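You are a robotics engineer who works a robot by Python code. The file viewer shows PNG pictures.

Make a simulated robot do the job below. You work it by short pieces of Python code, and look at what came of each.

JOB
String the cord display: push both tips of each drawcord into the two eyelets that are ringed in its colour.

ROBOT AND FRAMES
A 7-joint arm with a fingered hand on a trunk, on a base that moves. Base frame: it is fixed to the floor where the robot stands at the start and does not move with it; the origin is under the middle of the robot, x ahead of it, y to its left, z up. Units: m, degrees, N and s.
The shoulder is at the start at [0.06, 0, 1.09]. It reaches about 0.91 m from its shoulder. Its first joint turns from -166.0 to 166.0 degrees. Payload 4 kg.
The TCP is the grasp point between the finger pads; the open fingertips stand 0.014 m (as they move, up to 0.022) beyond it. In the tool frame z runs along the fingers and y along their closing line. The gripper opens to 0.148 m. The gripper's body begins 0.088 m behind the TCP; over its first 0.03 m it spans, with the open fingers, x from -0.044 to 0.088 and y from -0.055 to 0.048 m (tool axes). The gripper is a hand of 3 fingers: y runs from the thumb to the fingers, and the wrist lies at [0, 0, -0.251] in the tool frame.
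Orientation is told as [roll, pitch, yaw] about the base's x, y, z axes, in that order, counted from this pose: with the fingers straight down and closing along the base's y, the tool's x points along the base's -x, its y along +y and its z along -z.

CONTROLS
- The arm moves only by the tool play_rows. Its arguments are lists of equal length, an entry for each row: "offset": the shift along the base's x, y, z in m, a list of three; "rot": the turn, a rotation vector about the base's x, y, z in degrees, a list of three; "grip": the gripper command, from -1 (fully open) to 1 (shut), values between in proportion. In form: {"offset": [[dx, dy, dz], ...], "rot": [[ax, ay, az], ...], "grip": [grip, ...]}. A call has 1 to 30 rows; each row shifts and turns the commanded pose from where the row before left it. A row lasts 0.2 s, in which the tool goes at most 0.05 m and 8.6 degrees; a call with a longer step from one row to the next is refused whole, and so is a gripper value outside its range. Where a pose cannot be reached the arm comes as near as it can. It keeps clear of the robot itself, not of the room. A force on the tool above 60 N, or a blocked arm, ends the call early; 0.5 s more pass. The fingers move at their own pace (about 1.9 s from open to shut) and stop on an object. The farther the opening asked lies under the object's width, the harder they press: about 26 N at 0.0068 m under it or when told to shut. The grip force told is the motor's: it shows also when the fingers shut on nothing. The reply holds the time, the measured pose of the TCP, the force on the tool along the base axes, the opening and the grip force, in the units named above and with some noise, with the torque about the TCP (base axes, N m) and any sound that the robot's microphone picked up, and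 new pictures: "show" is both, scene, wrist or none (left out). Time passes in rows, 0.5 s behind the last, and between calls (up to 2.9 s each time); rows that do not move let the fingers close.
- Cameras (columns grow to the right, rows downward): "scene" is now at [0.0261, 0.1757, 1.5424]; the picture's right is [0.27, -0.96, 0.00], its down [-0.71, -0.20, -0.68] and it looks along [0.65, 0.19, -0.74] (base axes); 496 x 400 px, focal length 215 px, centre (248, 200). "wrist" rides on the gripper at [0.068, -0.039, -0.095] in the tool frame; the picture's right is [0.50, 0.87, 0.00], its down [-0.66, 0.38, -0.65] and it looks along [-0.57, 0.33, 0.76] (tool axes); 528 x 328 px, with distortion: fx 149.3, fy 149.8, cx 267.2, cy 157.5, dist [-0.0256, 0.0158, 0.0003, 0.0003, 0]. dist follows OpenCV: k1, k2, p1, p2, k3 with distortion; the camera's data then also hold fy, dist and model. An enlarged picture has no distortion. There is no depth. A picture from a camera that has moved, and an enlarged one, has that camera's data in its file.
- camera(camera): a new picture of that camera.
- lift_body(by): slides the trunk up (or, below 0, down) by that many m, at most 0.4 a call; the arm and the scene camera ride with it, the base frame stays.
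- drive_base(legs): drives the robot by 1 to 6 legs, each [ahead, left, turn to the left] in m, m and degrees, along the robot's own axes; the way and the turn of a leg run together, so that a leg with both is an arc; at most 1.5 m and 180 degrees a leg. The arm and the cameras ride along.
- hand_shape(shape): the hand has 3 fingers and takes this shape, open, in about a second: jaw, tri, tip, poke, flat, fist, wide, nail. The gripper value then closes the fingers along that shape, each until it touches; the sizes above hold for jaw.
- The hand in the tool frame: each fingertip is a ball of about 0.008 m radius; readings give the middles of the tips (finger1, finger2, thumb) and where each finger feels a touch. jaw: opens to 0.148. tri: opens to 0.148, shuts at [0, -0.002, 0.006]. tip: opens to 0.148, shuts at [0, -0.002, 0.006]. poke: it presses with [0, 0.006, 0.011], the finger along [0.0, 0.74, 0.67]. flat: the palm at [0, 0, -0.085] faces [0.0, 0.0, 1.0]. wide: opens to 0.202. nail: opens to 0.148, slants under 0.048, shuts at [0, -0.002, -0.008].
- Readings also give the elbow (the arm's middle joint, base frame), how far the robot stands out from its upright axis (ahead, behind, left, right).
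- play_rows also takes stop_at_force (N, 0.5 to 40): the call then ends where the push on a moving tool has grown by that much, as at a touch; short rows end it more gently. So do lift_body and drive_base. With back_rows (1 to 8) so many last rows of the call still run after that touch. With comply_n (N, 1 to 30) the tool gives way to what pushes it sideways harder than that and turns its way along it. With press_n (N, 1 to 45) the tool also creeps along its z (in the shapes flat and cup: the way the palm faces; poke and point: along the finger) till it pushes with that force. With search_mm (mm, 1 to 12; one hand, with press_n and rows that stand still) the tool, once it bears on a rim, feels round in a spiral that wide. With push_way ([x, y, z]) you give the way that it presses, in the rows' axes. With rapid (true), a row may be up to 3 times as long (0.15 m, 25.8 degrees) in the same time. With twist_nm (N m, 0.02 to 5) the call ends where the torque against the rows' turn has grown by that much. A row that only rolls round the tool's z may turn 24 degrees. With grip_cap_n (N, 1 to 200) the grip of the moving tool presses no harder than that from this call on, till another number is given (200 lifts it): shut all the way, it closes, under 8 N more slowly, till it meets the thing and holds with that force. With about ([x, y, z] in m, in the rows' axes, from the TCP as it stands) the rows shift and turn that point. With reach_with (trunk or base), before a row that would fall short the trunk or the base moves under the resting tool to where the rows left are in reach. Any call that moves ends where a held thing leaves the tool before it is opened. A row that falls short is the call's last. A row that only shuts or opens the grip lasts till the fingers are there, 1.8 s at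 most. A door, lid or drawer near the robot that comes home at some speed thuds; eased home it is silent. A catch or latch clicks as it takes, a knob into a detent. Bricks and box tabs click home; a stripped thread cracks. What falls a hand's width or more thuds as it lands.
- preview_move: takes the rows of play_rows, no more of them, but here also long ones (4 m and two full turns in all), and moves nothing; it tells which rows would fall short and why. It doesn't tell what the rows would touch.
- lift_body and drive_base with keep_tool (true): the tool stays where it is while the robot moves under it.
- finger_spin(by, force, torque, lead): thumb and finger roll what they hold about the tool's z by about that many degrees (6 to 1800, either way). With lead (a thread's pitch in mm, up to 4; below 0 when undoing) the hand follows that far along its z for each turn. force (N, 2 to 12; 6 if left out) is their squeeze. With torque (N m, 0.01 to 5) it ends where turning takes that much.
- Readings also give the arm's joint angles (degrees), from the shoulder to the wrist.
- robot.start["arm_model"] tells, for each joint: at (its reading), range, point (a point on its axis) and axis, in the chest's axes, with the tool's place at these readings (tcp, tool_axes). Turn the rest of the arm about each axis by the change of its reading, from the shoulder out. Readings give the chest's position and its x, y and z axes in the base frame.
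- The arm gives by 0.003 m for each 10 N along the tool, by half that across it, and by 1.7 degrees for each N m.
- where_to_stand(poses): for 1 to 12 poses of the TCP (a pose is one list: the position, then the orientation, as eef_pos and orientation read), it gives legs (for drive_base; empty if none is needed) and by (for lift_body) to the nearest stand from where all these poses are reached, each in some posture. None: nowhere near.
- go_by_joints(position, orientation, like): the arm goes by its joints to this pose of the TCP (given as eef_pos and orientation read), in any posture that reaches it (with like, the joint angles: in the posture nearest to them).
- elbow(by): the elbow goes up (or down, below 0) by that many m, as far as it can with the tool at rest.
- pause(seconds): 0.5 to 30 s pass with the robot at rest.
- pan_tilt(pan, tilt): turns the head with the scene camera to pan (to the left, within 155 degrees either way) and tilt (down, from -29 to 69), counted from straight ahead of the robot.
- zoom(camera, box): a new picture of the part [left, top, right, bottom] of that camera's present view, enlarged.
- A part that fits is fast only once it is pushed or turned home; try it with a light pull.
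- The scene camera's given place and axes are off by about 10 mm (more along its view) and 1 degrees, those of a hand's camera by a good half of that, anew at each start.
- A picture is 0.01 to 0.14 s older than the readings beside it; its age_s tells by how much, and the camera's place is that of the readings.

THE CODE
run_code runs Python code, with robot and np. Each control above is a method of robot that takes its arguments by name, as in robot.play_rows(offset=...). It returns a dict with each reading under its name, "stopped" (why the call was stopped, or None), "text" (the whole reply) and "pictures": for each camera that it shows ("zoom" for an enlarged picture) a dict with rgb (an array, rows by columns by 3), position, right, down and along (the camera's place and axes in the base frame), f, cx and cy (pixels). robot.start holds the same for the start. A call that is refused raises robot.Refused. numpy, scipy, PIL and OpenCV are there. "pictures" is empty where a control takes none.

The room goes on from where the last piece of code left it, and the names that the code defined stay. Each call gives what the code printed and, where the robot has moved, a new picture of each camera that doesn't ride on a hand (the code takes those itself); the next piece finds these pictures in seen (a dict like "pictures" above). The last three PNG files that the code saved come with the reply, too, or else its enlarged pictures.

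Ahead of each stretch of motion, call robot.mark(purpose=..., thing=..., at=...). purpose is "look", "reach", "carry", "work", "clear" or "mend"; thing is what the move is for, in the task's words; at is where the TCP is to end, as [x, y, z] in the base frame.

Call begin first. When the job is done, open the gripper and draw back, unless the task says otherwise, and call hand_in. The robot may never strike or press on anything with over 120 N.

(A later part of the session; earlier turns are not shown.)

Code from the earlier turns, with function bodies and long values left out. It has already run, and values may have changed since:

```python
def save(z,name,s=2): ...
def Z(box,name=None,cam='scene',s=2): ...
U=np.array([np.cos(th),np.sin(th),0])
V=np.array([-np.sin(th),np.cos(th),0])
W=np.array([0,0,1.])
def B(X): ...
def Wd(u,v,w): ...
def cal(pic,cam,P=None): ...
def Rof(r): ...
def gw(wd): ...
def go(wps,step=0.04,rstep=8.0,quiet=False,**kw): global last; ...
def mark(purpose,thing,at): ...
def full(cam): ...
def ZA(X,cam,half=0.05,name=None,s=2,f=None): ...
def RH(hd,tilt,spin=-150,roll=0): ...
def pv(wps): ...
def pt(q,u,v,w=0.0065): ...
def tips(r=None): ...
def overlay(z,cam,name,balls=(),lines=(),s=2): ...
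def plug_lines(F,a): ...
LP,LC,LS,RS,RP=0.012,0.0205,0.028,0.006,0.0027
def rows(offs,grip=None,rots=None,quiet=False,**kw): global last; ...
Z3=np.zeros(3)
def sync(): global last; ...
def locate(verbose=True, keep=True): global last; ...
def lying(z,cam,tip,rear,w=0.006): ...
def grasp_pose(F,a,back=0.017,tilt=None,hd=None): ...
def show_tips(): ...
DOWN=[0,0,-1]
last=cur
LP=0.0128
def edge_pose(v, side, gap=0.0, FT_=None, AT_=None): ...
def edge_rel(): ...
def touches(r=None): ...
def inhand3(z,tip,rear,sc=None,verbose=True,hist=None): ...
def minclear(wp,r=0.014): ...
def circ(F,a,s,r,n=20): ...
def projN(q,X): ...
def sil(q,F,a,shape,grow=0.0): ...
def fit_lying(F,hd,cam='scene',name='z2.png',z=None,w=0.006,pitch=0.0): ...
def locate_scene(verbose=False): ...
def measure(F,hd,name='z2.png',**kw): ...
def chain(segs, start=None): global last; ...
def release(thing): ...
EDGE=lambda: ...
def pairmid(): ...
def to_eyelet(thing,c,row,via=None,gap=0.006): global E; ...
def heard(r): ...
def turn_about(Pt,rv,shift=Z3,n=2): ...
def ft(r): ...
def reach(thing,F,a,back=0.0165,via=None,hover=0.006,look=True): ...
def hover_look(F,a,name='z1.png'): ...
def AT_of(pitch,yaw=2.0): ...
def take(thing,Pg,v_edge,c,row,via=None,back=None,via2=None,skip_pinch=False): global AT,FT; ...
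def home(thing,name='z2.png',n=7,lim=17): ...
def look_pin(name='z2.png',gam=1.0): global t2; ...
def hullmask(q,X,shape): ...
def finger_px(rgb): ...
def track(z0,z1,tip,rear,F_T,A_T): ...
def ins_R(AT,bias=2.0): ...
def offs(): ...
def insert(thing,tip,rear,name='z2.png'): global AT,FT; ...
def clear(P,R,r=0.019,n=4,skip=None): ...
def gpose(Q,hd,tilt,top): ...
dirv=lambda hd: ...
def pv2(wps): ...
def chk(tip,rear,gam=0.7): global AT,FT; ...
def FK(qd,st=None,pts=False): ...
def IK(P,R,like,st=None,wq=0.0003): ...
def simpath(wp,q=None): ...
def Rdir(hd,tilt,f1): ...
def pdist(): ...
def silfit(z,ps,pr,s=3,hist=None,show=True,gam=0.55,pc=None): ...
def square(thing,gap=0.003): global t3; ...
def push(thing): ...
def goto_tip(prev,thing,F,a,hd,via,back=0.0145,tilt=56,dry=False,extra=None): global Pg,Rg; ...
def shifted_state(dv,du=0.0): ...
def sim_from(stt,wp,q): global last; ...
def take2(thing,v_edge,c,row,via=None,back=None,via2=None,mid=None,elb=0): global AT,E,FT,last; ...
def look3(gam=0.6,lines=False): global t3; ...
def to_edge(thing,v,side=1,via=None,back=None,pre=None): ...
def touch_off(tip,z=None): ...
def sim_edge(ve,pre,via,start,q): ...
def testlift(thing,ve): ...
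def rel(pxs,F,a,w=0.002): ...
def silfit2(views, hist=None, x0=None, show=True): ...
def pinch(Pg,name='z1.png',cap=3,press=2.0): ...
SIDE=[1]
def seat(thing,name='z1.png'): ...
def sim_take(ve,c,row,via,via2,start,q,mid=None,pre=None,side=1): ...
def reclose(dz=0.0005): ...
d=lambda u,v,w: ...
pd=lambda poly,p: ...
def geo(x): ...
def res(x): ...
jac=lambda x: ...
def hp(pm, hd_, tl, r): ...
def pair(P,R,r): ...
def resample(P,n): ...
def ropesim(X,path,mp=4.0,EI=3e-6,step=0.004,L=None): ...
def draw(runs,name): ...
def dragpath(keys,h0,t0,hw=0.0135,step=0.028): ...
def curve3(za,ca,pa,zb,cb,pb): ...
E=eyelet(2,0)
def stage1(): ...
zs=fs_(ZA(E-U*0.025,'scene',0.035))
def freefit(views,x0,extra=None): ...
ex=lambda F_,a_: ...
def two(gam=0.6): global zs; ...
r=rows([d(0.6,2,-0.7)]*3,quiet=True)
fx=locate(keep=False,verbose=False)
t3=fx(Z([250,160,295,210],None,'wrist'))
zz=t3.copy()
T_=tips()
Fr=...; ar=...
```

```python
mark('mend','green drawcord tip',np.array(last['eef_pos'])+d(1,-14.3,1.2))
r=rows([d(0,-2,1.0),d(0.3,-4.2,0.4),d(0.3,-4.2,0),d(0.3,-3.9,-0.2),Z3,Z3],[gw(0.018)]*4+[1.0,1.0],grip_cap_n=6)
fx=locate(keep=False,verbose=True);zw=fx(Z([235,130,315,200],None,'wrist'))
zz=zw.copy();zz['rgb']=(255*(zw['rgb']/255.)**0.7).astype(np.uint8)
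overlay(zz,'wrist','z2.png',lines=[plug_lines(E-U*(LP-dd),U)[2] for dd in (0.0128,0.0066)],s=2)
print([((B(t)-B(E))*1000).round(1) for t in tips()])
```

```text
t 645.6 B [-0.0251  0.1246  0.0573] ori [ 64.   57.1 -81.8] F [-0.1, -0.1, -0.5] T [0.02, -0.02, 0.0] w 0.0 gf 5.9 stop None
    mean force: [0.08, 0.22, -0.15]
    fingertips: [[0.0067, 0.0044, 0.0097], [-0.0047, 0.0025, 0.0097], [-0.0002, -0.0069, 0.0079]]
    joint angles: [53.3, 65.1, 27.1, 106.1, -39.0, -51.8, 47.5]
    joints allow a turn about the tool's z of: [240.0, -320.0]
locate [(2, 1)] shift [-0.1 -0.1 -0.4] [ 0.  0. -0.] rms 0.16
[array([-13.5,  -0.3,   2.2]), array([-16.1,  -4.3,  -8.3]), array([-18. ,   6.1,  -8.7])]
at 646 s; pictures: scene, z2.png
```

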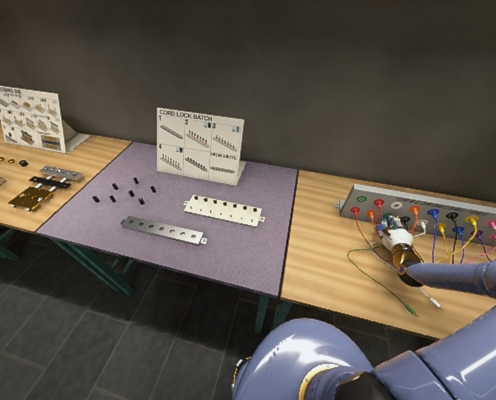

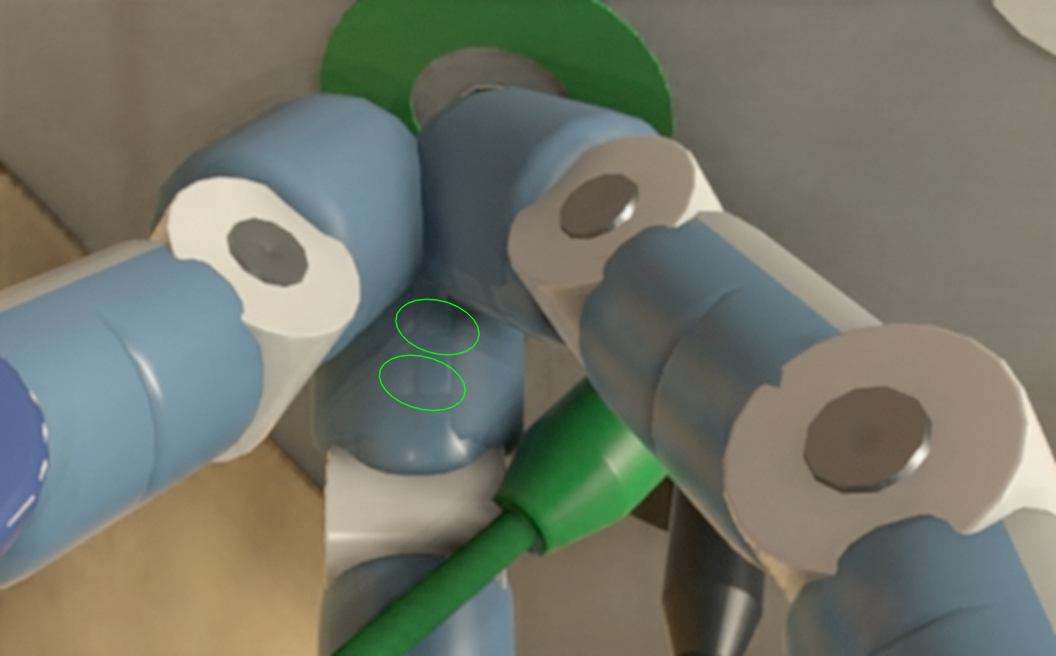

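```python
fx=locate(keep=False,verbose=False);zw=fx(Z([205,120,345,250],None,'wrist'));zz=zw.copy();zz['rgb']=(255*(zw['rgb']/255.)**0.7).astype(np.uint8);save(zz,'z2.png',2)
fs_=locate_scene();zs=fs_(ZA(E-U*0.035-V*0.01,'scene',0.06));zz=zs.copy();zz['rgb']=(255*(zs['rgb']/255.)**0.6).astype(np.uint8);overlay(zz,'scene','z1.png',s=2)
z_=Z([335,195,465,325],'z3.png');print(last['text'])
```

```text
t: 645.6
eef_pos: [0.6324, 0.5822, 0.8573]
orientation: [64.0, 57.1, -81.8]
wrist_force: [-0.1, -0.1, -0.5]
mean force: [0.08, 0.22, -0.15]
torque: [0.02, -0.02, 0.0]
grip_width: 0.0
grip_force: 5.9
shape: tip
fingertips: [[0.0067, 0.0044, 0.0097], [-0.0047, 0.0025, 0.0097], [-0.0002, -0.0069, 0.0079]]
joint angles: [53.3, 65.1, 27.1, 106.1, -39.0, -51.8, 47.5]
elbow: [0.2995, 0.3527, 1.1994]
joints allow a turn about the tool's z of: [240.0, -320.0]
trunk travel left (down, up): [-0.523, 0.067]
robot x, y, heading: [-0.0489, 0.4319, 29.6]
stands out: [0.688, 0.337, 0.34, 0.32]
chest position: [-0.0512, 0.4361, 1.0881]
chest axes: [[0.8694, 0.4942, -0.0001], [-0.4942, 0.8694, 0.0], [0.0001, 0.0, 1.0]]
head pan, tilt: [15.9, 47.4]
at 650 s; pictures: z2.png, z1.png, z3.png
```

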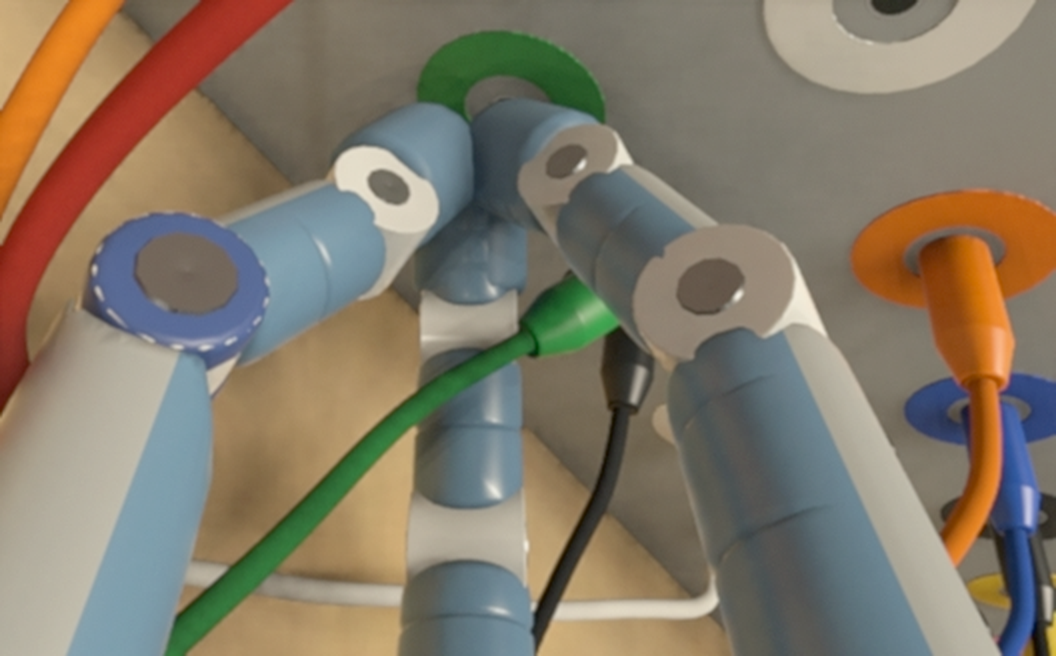

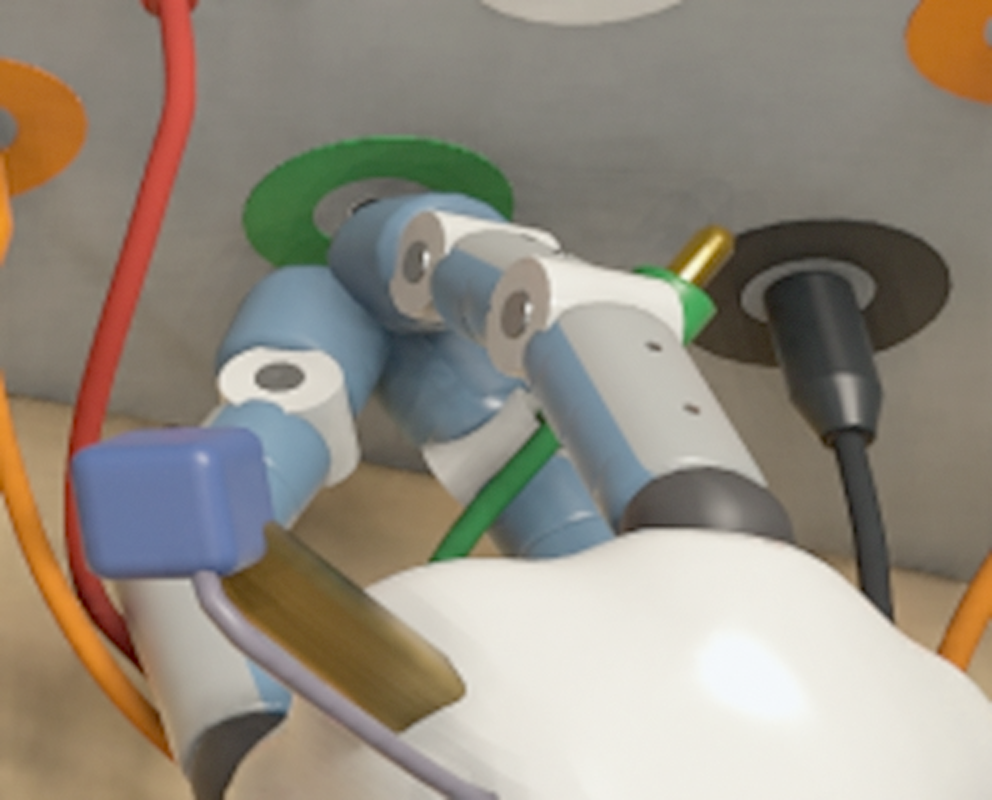

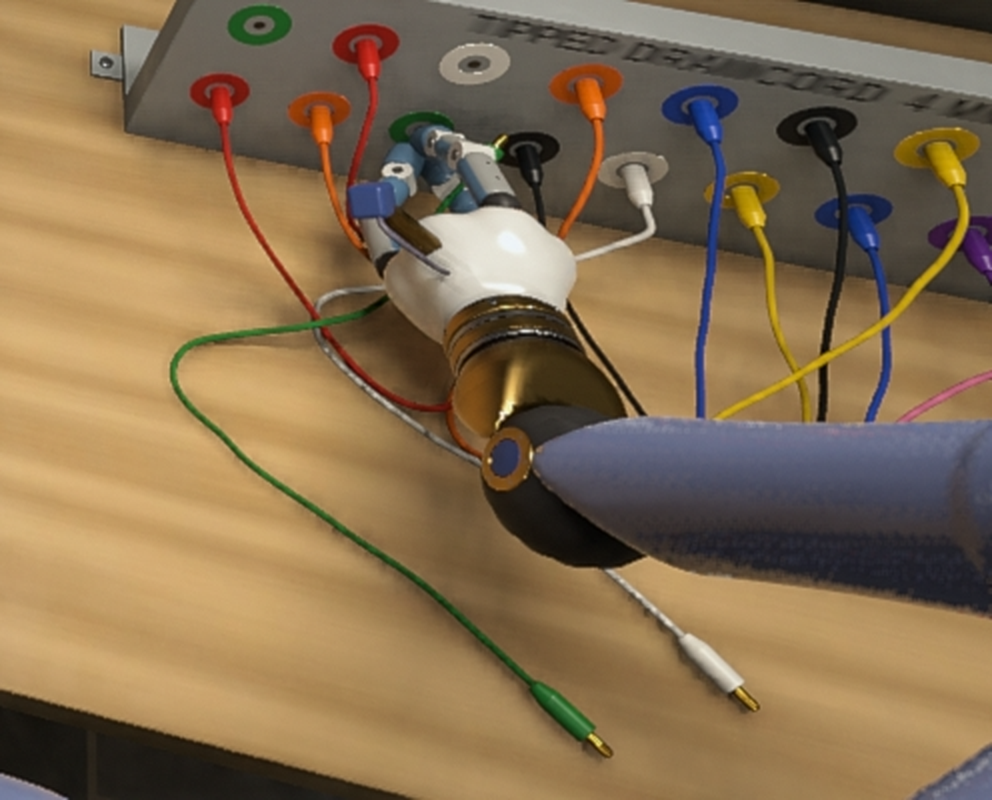

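```python
wp=chain([(Wd(-0.065,0.125,0.078),RH(0,58),None,dict(step=0.015)),(Wd(-0.15,0.14,0.10),RH(5,44),None,dict(step=0.022)),
 (Wd(-0.165,0.27,0.06),RH(15,46),None,dict(via=Wd(-0.20,0.19,0.095),step=0.025)),(Wd(-0.10,0.355,0.035),RH(25,50),None,dict(via=Wd(-0.145,0.33,0.04),step=0.025))])
qs=simpath(wp);print(len(wp),pv2(wp),qs[-1],qs[:,5].max(),sorted(minclear(wp,0.007),key=lambda x:x[1])[:2]);print(qs[::3])
```

```text
20 every row is in reach [ 36.  49.  29. 124. -31. -29.  43.] -10.0 [('f1tip', 0.018), ('f1tip', 0.027)]
[[ 53.  61.  27. 109. -37. -47.  48.]
 [ 54.  49.  27. 114. -35. -30.  54.]
 [ 61.  42.  32. 120. -43. -19.  59.]
 [ 69.  37.  39. 128. -50. -13.  62.]
 [ 57.  35.  31. 135. -40. -24.  53.]
 [ 45.  40.  28. 135. -31. -30.  46.]
 [ 38.  46.  28. 128. -30. -30.  43.]]
at 652 s; pictures: scene
```

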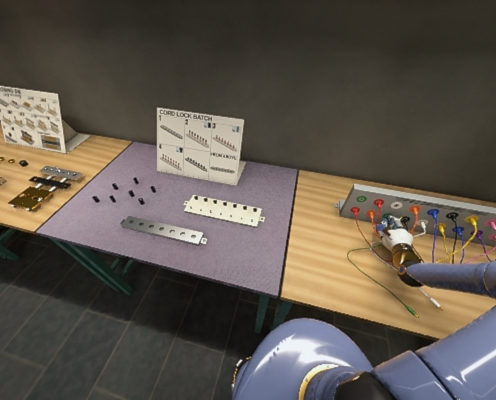

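```python
wp=chain([(Wd(-0.065,0.125,0.078),RH(0,62),None,dict(step=0.015)),(Wd(-0.15,0.14,0.10),RH(0,54),None,dict(step=0.022)),
 (Wd(-0.165,0.27,0.06),RH(12,53),None,dict(via=Wd(-0.195,0.19,0.095),step=0.025)),(Wd(-0.10,0.355,0.035),RH(25,52),None,dict(via=Wd(-0.145,0.33,0.04),step=0.025))])
qs=simpath(wp);t_=pv2(wp);print(len(wp),t_,qs[-1],qs[:,5].max())
if t_.startswith('every') and qs[:,5].max()<-17:
    mark('mend','green drawcord tip',wp[-1][0]);r=go(wp[:8])
    zw=Z([185,100,365,290],'z1.png','wrist');z_=Z([335,195,465,325],'z3.png')
```

```text
20 every row is in reach [ 38.  50.  30. 125. -31. -31.  41.] -31.0
t 656.6 B [-0.1336  0.1366  0.0969] ori [  36.1   45.6 -103.3] F [-0.1, 0.0, 0.2] T [-0.01, -0.04, -0.02] w 0.0 gf 6.0 stop None
    fingertips: [[0.0065, 0.0032, 0.0088], [-0.0047, 0.0025, 0.0097], [-0.0002, -0.0069, 0.0079]]
    joint angles: [60.2, 40.1, 28.4, 126.9, -38.0, -31.7, 54.7]
    joints allow a turn about the tool's z of: [260.0, -330.0]
at 657 s; pictures: scene, z1.png, z3.png
```

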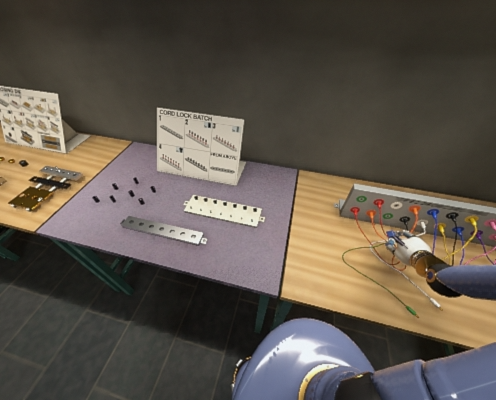

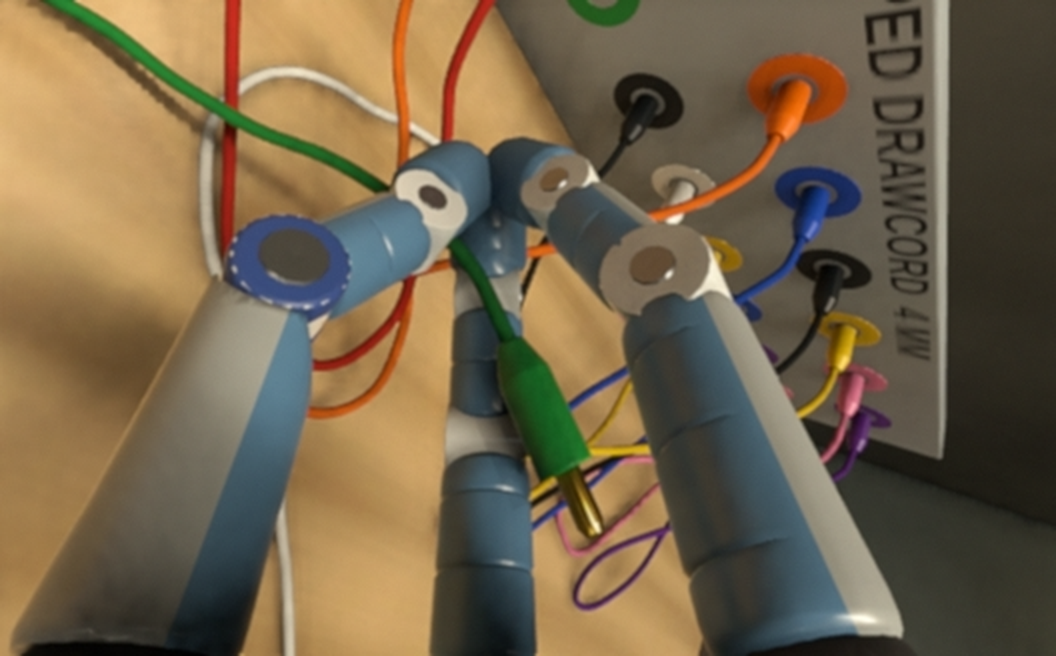

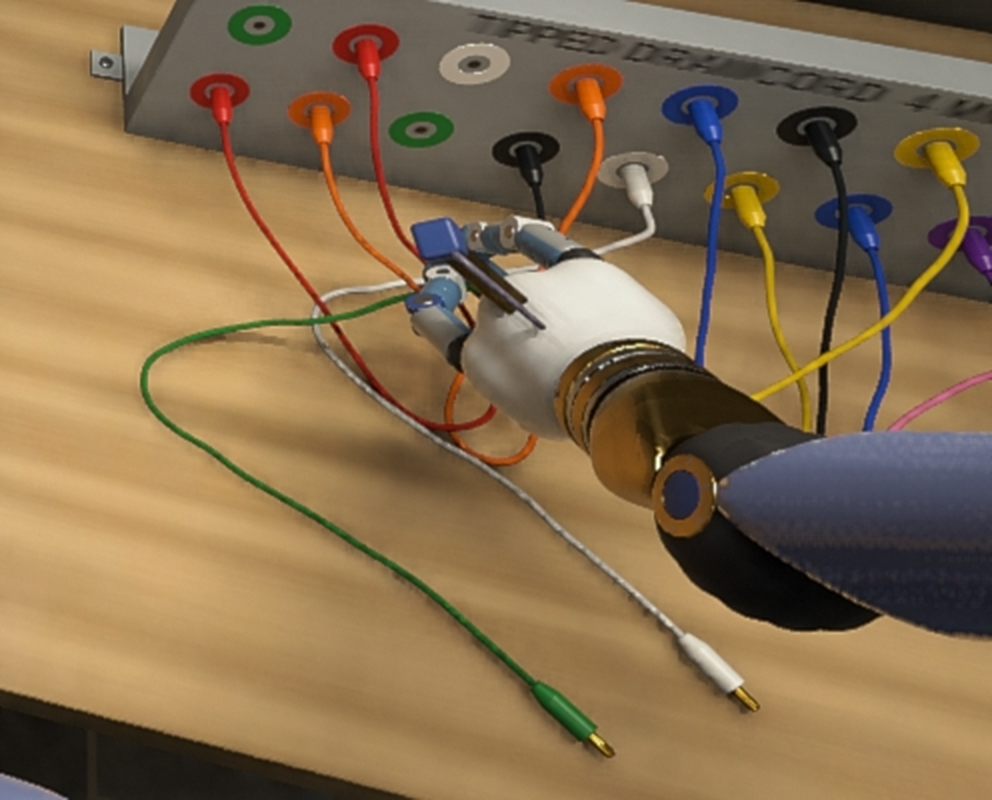

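```python
wp=chain([(Wd(-0.15,0.25,0.085),RH(25,55),None,dict(via=Wd(-0.16,0.19,0.105),step=0.025)),(Wd(-0.115,0.345,0.03),RH(48,55),None,dict(via=Wd(-0.135,0.32,0.06),step=0.022))])
qs=simpath(wp);t_=pv2(wp);print(len(wp),t_,qs[-1],qs[:,5].max())
if t_.startswith('every') and qs[:,5].max()<-17:
    mark('mend','green drawcord tip',wp[-1][0]);r=go(wp)
    zw=Z([185,100,365,290],'z1.png','wrist');z_=Z([285,195,435,325],'z3.png')
```

```text
11 every row is in reach [ 52.  58.  36. 114. -99. -25.  80.] -23.0
t 661.9 B [-0.1136  0.3444  0.0301] ori [ 35.8  45.3 -55.8] F [-0.1, -0.1, 0.7] T [-0.01, -0.01, 0.0] w 0.0 gf 5.8 stop None
    fingertips: [[0.0058, 0.0041, 0.0082], [-0.0061, 0.0032, 0.0081], [-0.0003, -0.0062, 0.0065]]
    joint angles: [51.8, 58.6, 36.2, 113.5, -99.9, -24.6, 80.2]
    joints allow a turn about the tool's z of: [90.0, -300.0]
at 663 s; pictures: scene, z1.png, z3.png
```

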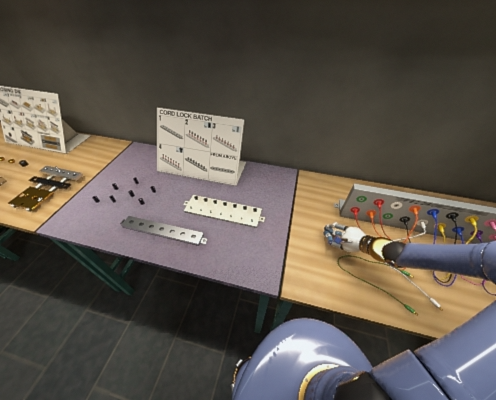

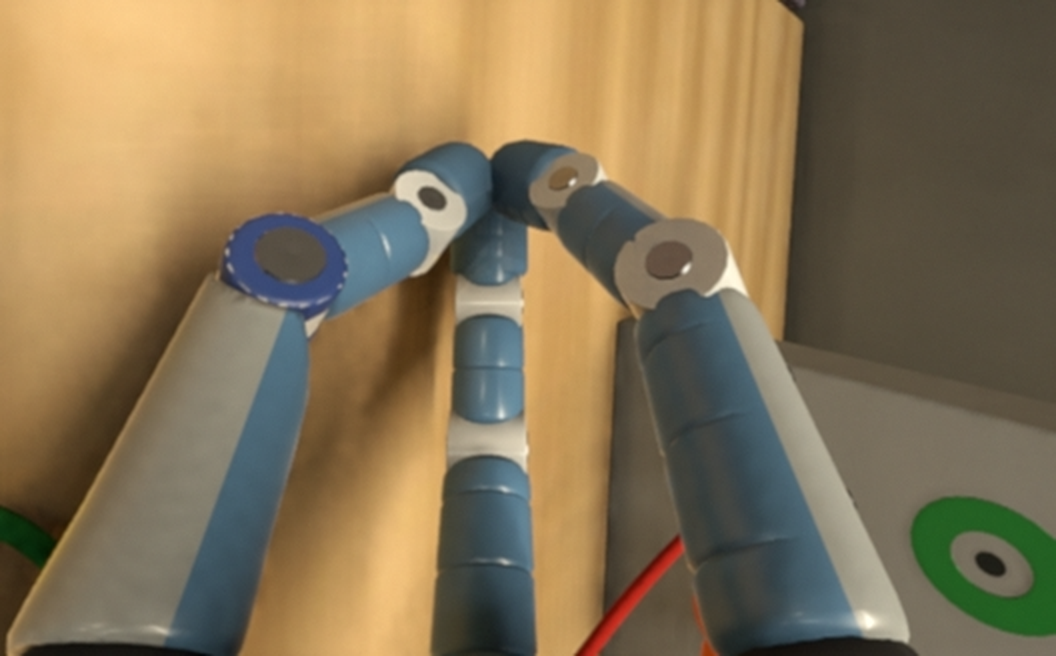

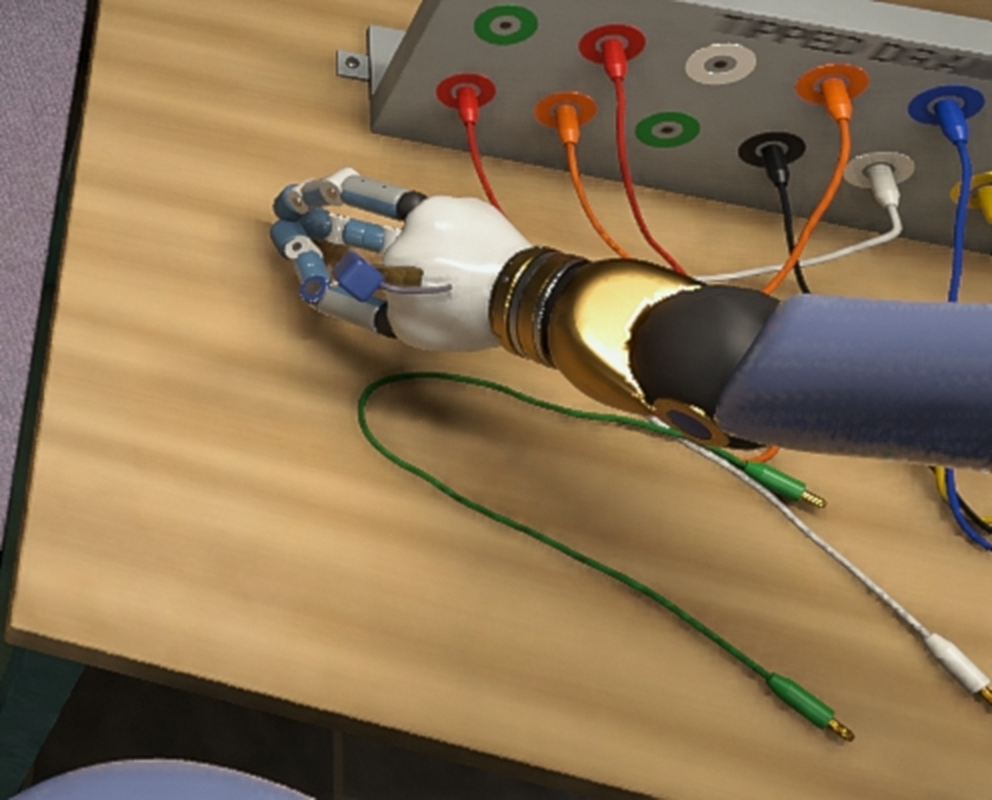

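```python
q=cal(z_,'scene')
GC=np.array([B(pt(q,x,y,0.002)) for x,y in [(750,465),(650,428),(560,408),(480,383),(420,374),(380,383),(362,408),(370,440),(410,468),(480,510),(600,568),(700,622),(772,680)]]);print(GC[:,:2].round(3).tolist())
print([B(pt(q,x,y,0.006)).round(3) for x,y in((820,502),(847,735))])
Pa,Ra_=hp(Wd(-0.226,0.283,0.03),-95,40,0.014);Pb,_=hp(Wd(-0.226,0.283,0.009),-95,40,0.014);Pc,_=hp(Wd(-0.262,0.425,0.009),-95,40,0.014)
wp=chain([(Wd(-0.15,0.32,0.07),RH(-25,52),gw(0.012),dict(via=Wd(-0.12,0.335,0.065))),(Pa,Ra_,None,dict(via=Wd(-0.21,0.29,0.075)))])
wq=chain([(Pb,Ra_,None,{}),(Pc,Ra_,None,{})],start=(Pa,Ra_));qs=simpath(wp+wq);print(len(wp),pv2(wp+wq),qs[::3],qs[:,5].max())
```

```text
[[-0.195, 0.085], [-0.185, 0.137], [-0.185, 0.187], [-0.18, 0.232], [-0.183, 0.267], [-0.195, 0.291], [-0.215, 0.301], [-0.234, 0.297], [-0.246, 0.276], [-0.262, 0.239], [-0.279, 0.178], [-0.296, 0.13], [-0.318, 0.099]]
[array([-0.211,  0.054,  0.006]), array([-0.338,  0.071,  0.006])]
22 every row is in reach [[ 56.  59.  41. 119. -79. -19.  62.]
 [ 41.  47.  30. 131. -31. -36.  42.]
 [ 28.  42.  26. 138.   2. -48.  39.]
 [ 17.  40.  27. 138.  33. -55.  39.]
 [ 11.  39.  29. 135.  60. -59.  39.]
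 [  9.  40.  31. 129.  81. -62.  38.]
 [ 10.  43.  32. 121.  98. -66.  39.]
 [ 12.  48.  32. 112. 111. -69.  41.]
 [  5.  53.  33. 111. 113. -72.  48.]
 [ -4.  56.  37. 107. 118. -77.  53.]] -19.0
at 665 s; pictures: scene
```

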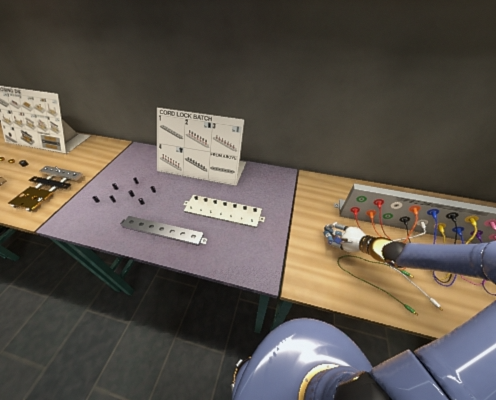

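```python
Pa,Ra_=hp(Wd(-0.215,0.268,0.02),-95,40,0.014)
wp=chain([(Wd(-0.14,0.32,0.06),RH(-15,58),gw(0.012),dict(via=Wd(-0.115,0.34,0.055),rstep=8)),(Pa,Ra_,None,dict(via=Wd(-0.205,0.275,0.07),rstep=8))])
qs=simpath(wp);t_=pv2(wp);print(len(wp),t_,qs[-1],qs[:,5].max())
if t_.startswith('every'):
    mark('mend','green drawcord',Pa-W*0.011);r=go(wp,rstep=8.5)
    r=rows([-W*0.006],quiet=True);r=rows([-W*0.0015]*4,stop_at_force=1.5,quiet=True);print(r['stopped'],r['wrist_force']);sync();show_tips()
    zw=Z([185,100,365,290],'z1.png','wrist')
```

```text
19 every row is in reach [ 22.  56.  43. 110. 102. -77.  42.] -20.0
t 670.8 B [-0.2175  0.2682  0.0294] ori [ 22.7  33.6 152.4] F [-0.7, 0.0, 0.3] T [-0.01, 0.03, 0.0] w 0.0115 gf 0.0 stop None
    fingertips: [[0.0116, 0.0072, 0.0062], [-0.0125, 0.0067, 0.0055], [0.0004, -0.0136, 0.0061]]
    joint angles: [21.8, 55.4, 42.7, 110.2, 102.6, -77.3, 42.4]
    joints allow a turn about the tool's z of: [130.0, -210.0]
stopped in row 4: the force on the tool changed by as much as was asked; the commanded pose now lies on the row's line, as far along as the tool got [0.6, 1.0, 0.5]
   tips [[-0.2182, 0.2514, 0.0216], [-0.2283, 0.269, 0.0086], [-0.2044, 0.2657, 0.0088]]
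at 673 s; pictures: scene, z1.png
```

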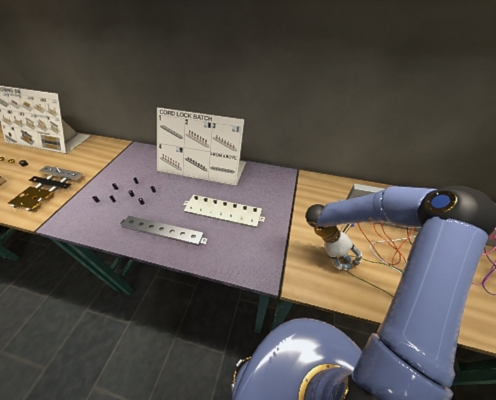

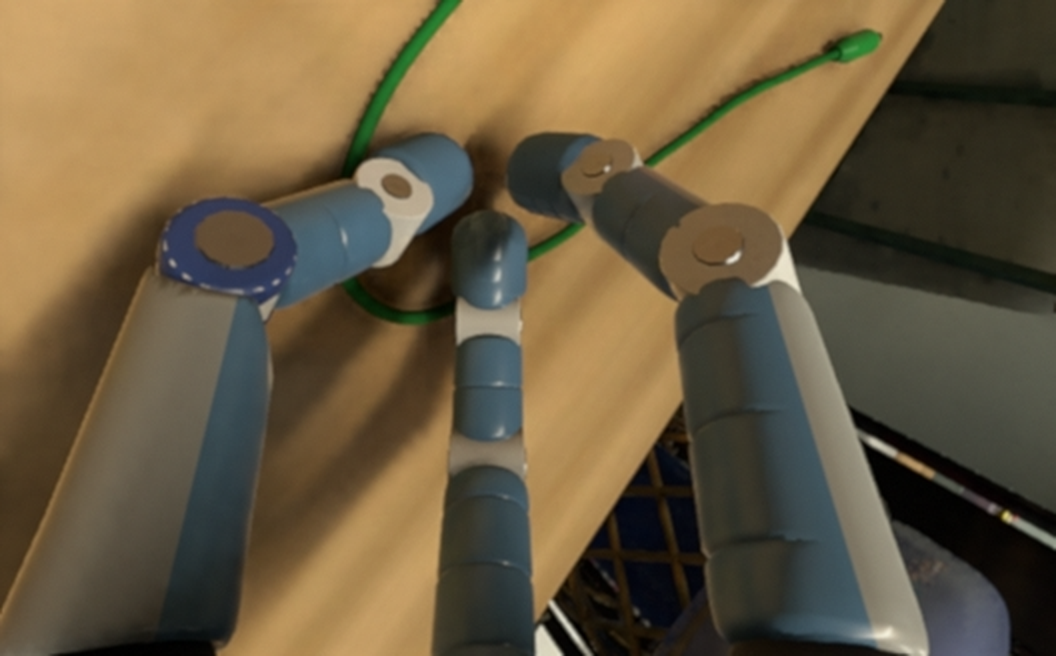

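```python
dv=U*(-0.032)+V*0.155;mark('mend','green drawcord',np.array(last['eef_pos'])+dv)
r=rows([dv*f_ for f_ in (0.06,0.1,0.14,0.15,0.15,0.15,0.15,0.1)],press_n=1.0,push_way=DOWN);sync();show_tips()
zw=Z([185,60,385,290],'z1.png','wrist');z_=Z([285,205,435,325],'z3.png')
```

```text
t 674.9 B [-0.249   0.4224  0.0197] ori [ 22.6  33.7 152.5] F [-0.4, -0.3, 0.8] T [0.01, -0.03, 0.0] w 0.0114 gf 0.2 stop None
    fingertips: [[0.0116, 0.0072, 0.0062], [-0.0125, 0.0067, 0.0055], [0.0004, -0.0136, 0.0061]]
    touch: [-, -, [-0.0051, -0.0156, 0.0163]]
    joint angles: [2.3, 60.6, 45.7, 104.2, 112.5, -84.3, 54.5]
    joints allow a turn about the tool's z of: [150.0, -230.0]
   tips [[-0.2513, 0.4076, 0.022], [-0.2613, 0.4253, 0.0089], [-0.2375, 0.4219, 0.0091]]
at 675 s; pictures: scene, z1.png, z3.png
```

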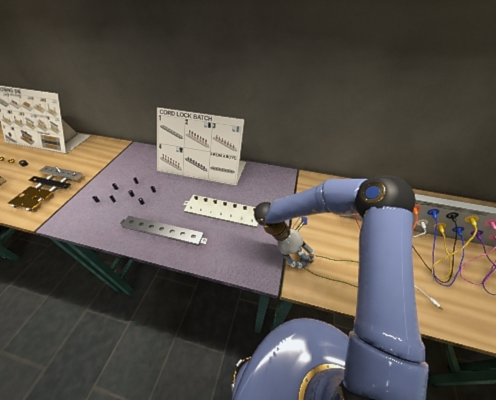

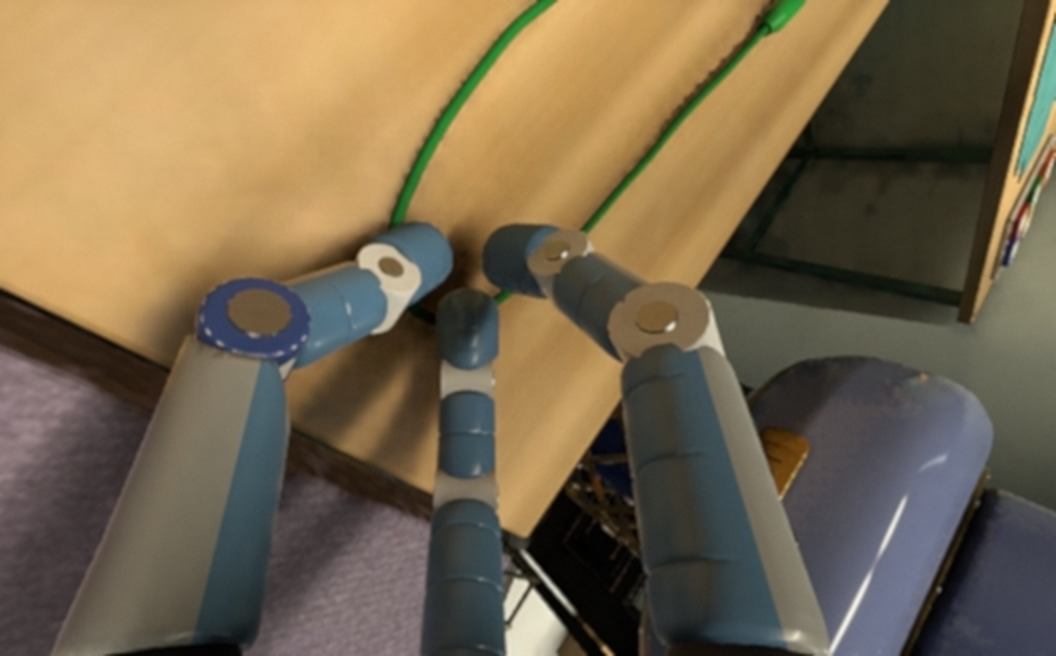

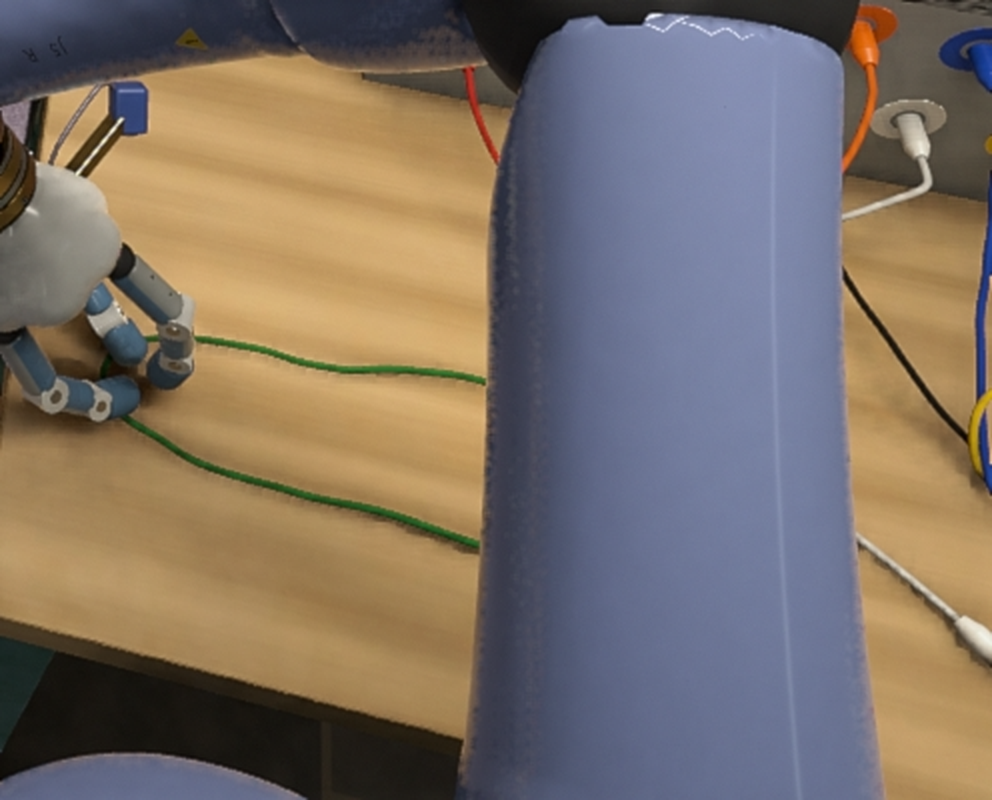

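```python
zw=Z([270,10,380,85],'z1.png','wrist')
```

```text
at 675 s; pictures: z1.png
```

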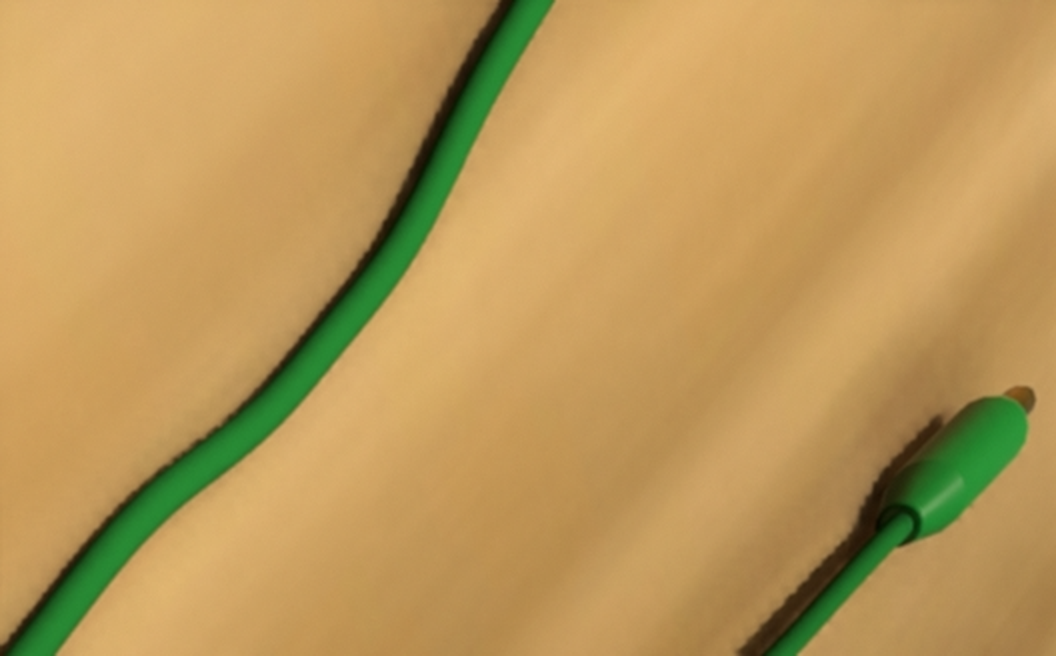

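```python
F1_,a1_,h1_=lying(zw,'wrist',(1021,399),(900,523))
zw=Z([290,0,400,60],'z1.png','wrist');zf=full('wrist');save(zf,'z3.png',2)
```

```text
F [-0.3032  0.1958  0.006 ] hd -98.0 len 0.0401
at 675 s; pictures: z1.png, z3.png
```

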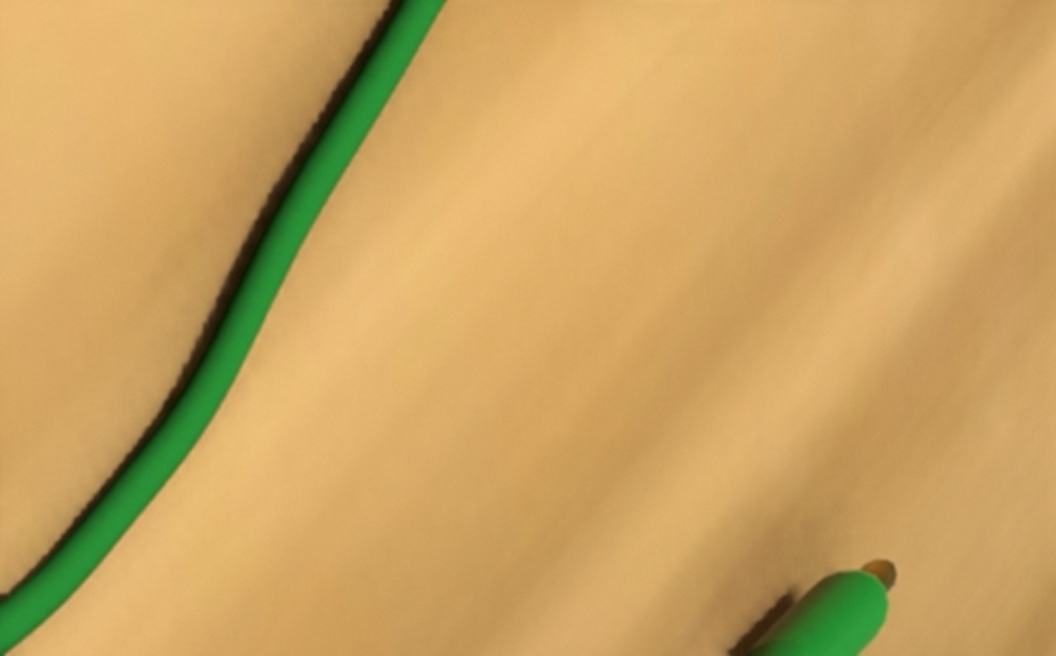

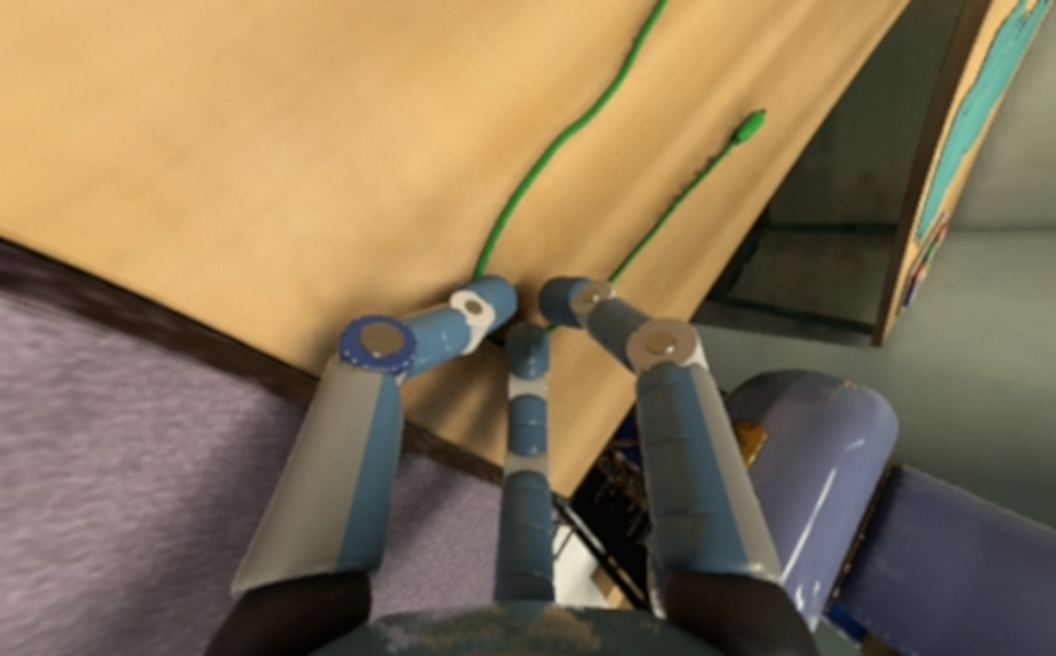

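```python
P0=np.array(last['eef_pos']);st=(P0-V*0.008+W*0.004,Rof(last))
wp=[(st[0],None,None)]+chain([(Wd(-0.198,0.235,0.05),RH(-90,56),gw(0.022),dict(via=Wd(-0.24,0.38,0.07),step=0.035))],start=st);print(pv2(wp),simpath(wp)[-1])
mark('reach','green drawcord tip',Wd(-0.197,0.215,0.02));r=go(wp);sync()
zw=Z([205,90,345,215],'z1.png','wrist');z_=Z([320,215,440,320],'z3.png')
```

```text
every row is in reach [ 13.  57.  34. 107.  97. -86.  42.]
t 676.8 B [-0.1984  0.2337  0.0524] ori [ 36.6  45.5 167. ] F [0.9, 0.0, 0.4] T [0.0, -0.02, 0.02] w 0.0227 gf 0.0 stop None
    fingertips: [[0.0171, 0.0092, 0.0054], [-0.0172, 0.0096, 0.0056], [0.0002, -0.0189, 0.006]]
    joint angles: [13.7, 56.3, 33.9, 107.7, 96.7, -85.5, 41.1]
    joints allow a turn about the tool's z of: [130.0, -210.0]
at 677 s; pictures: scene, z1.png, z3.png
```

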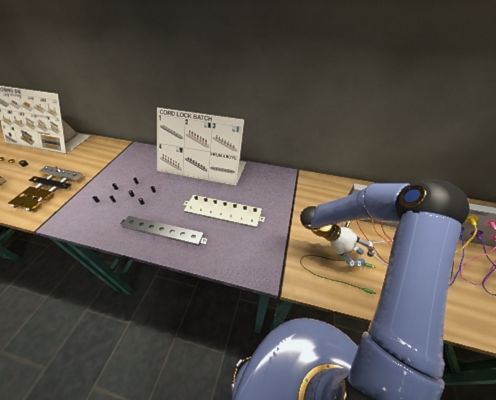

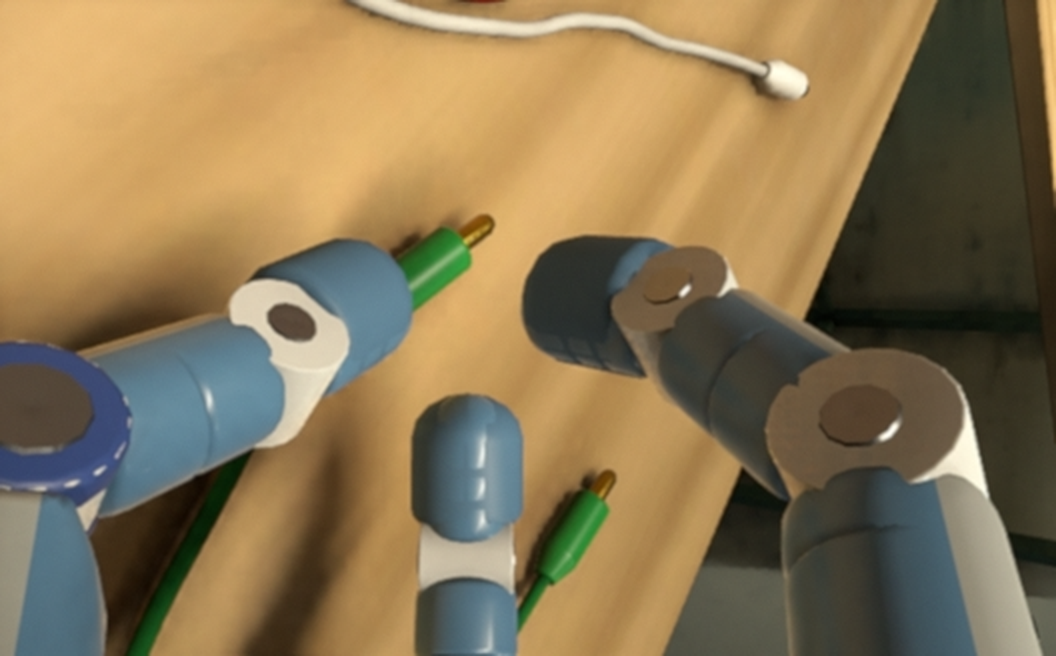

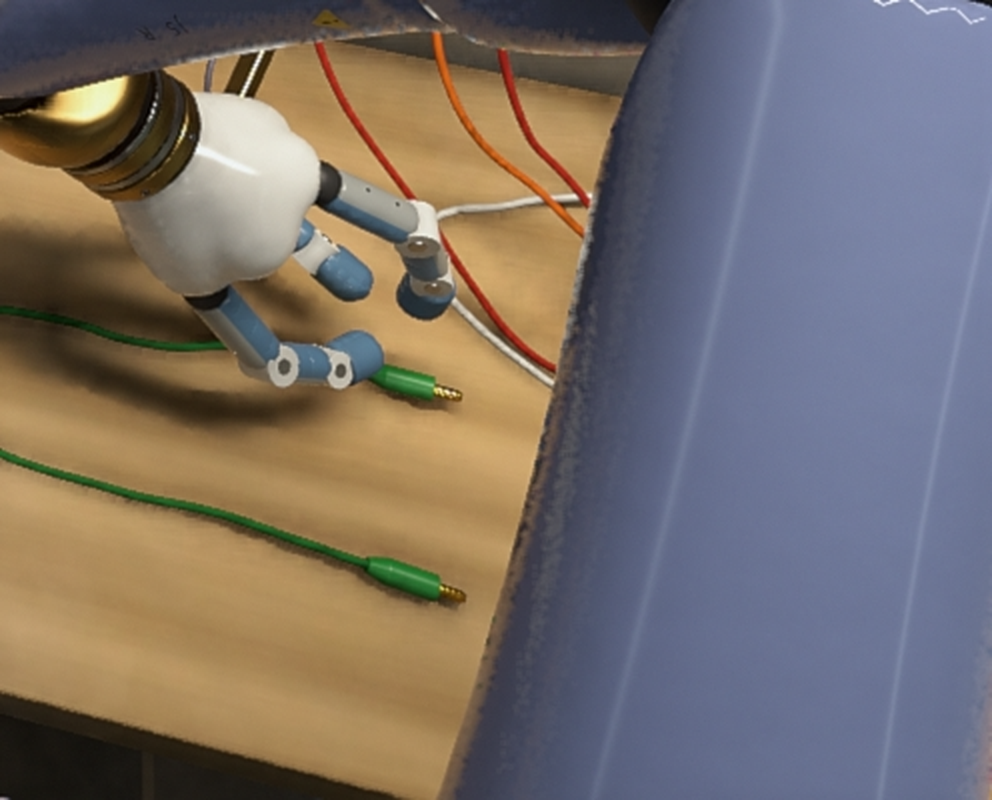

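```python
F,a,hd=lying(z_,'scene',(456,395),(367,375));F,a,hd=fit_lying(F,hd,z=ZA(F-0.01*a,'scene',0.04))
print(B(pt(cal(zw,'wrist'),483,226,0.006)),B(F+(LP-RP)*a))
SIDE[0]=-1;Pg,Rg=grasp_pose(F,a,0.0142,hd=hd,tilt=56)
wp=chain([(Pg+W*0.02,Rg,gw(0.022),dict(step=0.02)),(Pg+W*0.008,Rg,None,dict(step=0.008))]);q1=simpath(wp)[-1]
for ve in (0.14,0.20):
    qs=sim_take(ve,2,0,Wd(-0.16,0.2,0.21),Wd(-0.11,0.13,0.21),(Pg,Rg),q1,side=-1)
mark('reach','green drawcord tip',Pg);r=go(wp);sync();show_tips()
zw=Z([235,130,285,180],None,'wrist');zz=zw.copy();zz['rgb']=(255*(zw['rgb']/255.)**0.65).astype(np.uint8);overlay(zz,'wrist','z1.png',lines=plug_lines(F,a),s=2);
```

```text
F [-0.2063  0.187   0.006 ] hd -89.9 len 0.0395
lying [-0.2058  0.1884  0.006 ] hd -93.7
[-0.2148825   0.17442154  0.006     ] [-0.20647606  0.17827816  0.006     ]
0.14 11 14 edge [ 20.  49.  31.  92.  74. -72.  59.] end [ 33.  58.   2. 109. -36. -64.  67.] max j6 -64.0 lim [131.  59. 112.  23.  68.  31. 102.] [('thtip', 0.02), ('thtip', 0.024), ('thdip-11', 0.024)] {'f2tip': -0.001, 'thtip': -0.0, 'f2pip-11': 0.008, 'f2dip': 0.009, 'f1tip': 0.01, 'thdip': 0.01, 'f2dip-11': 0.019}
0.2 11 14 edge [ 14.  50.  32.  91.  77. -78.  60.] end [ 33.  58.   1. 109. -36. -64.  67.] max j6 -64.0 lim [131.  59. 111.  22.  68.  31. 102.] [('thtip', 0.019), ('thdip-11', 0.022), ('thdip-11', 0.023)] {'f2tip': -0.001, 'thtip': -0.0, 'f2dip': 0.009, 'f1tip': 0.01, 'thdip': 0.01, 'palm': 0.019, 'f2tip-11': 0.02}
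t 678.1 B [-0.2045  0.2039  0.0263] ori [ 36.3  45.8 162.6] F [0.3, -0.3, -0.3] T [-0.02, 0.02, 0.02] w 0.0227 gf 0.0 stop None
    fingertips: [[0.0171, 0.0092, 0.0054], [-0.0172, 0.0096, 0.0056], [0.0002, -0.0189, 0.006]]
    joint angles: [15.3, 59.6, 30.9, 105.5, 96.1, -83.7, 43.0]
    joints allow a turn about the tool's z of: [130.0, -210.0]
   tips [[-0.2043, 0.189, 0.0387], [-0.2205, 0.2066, 0.0141], [-0.1873, 0.2035, 0.0146]]
at 678 s; pictures: scene, z2.png, z1.png
```

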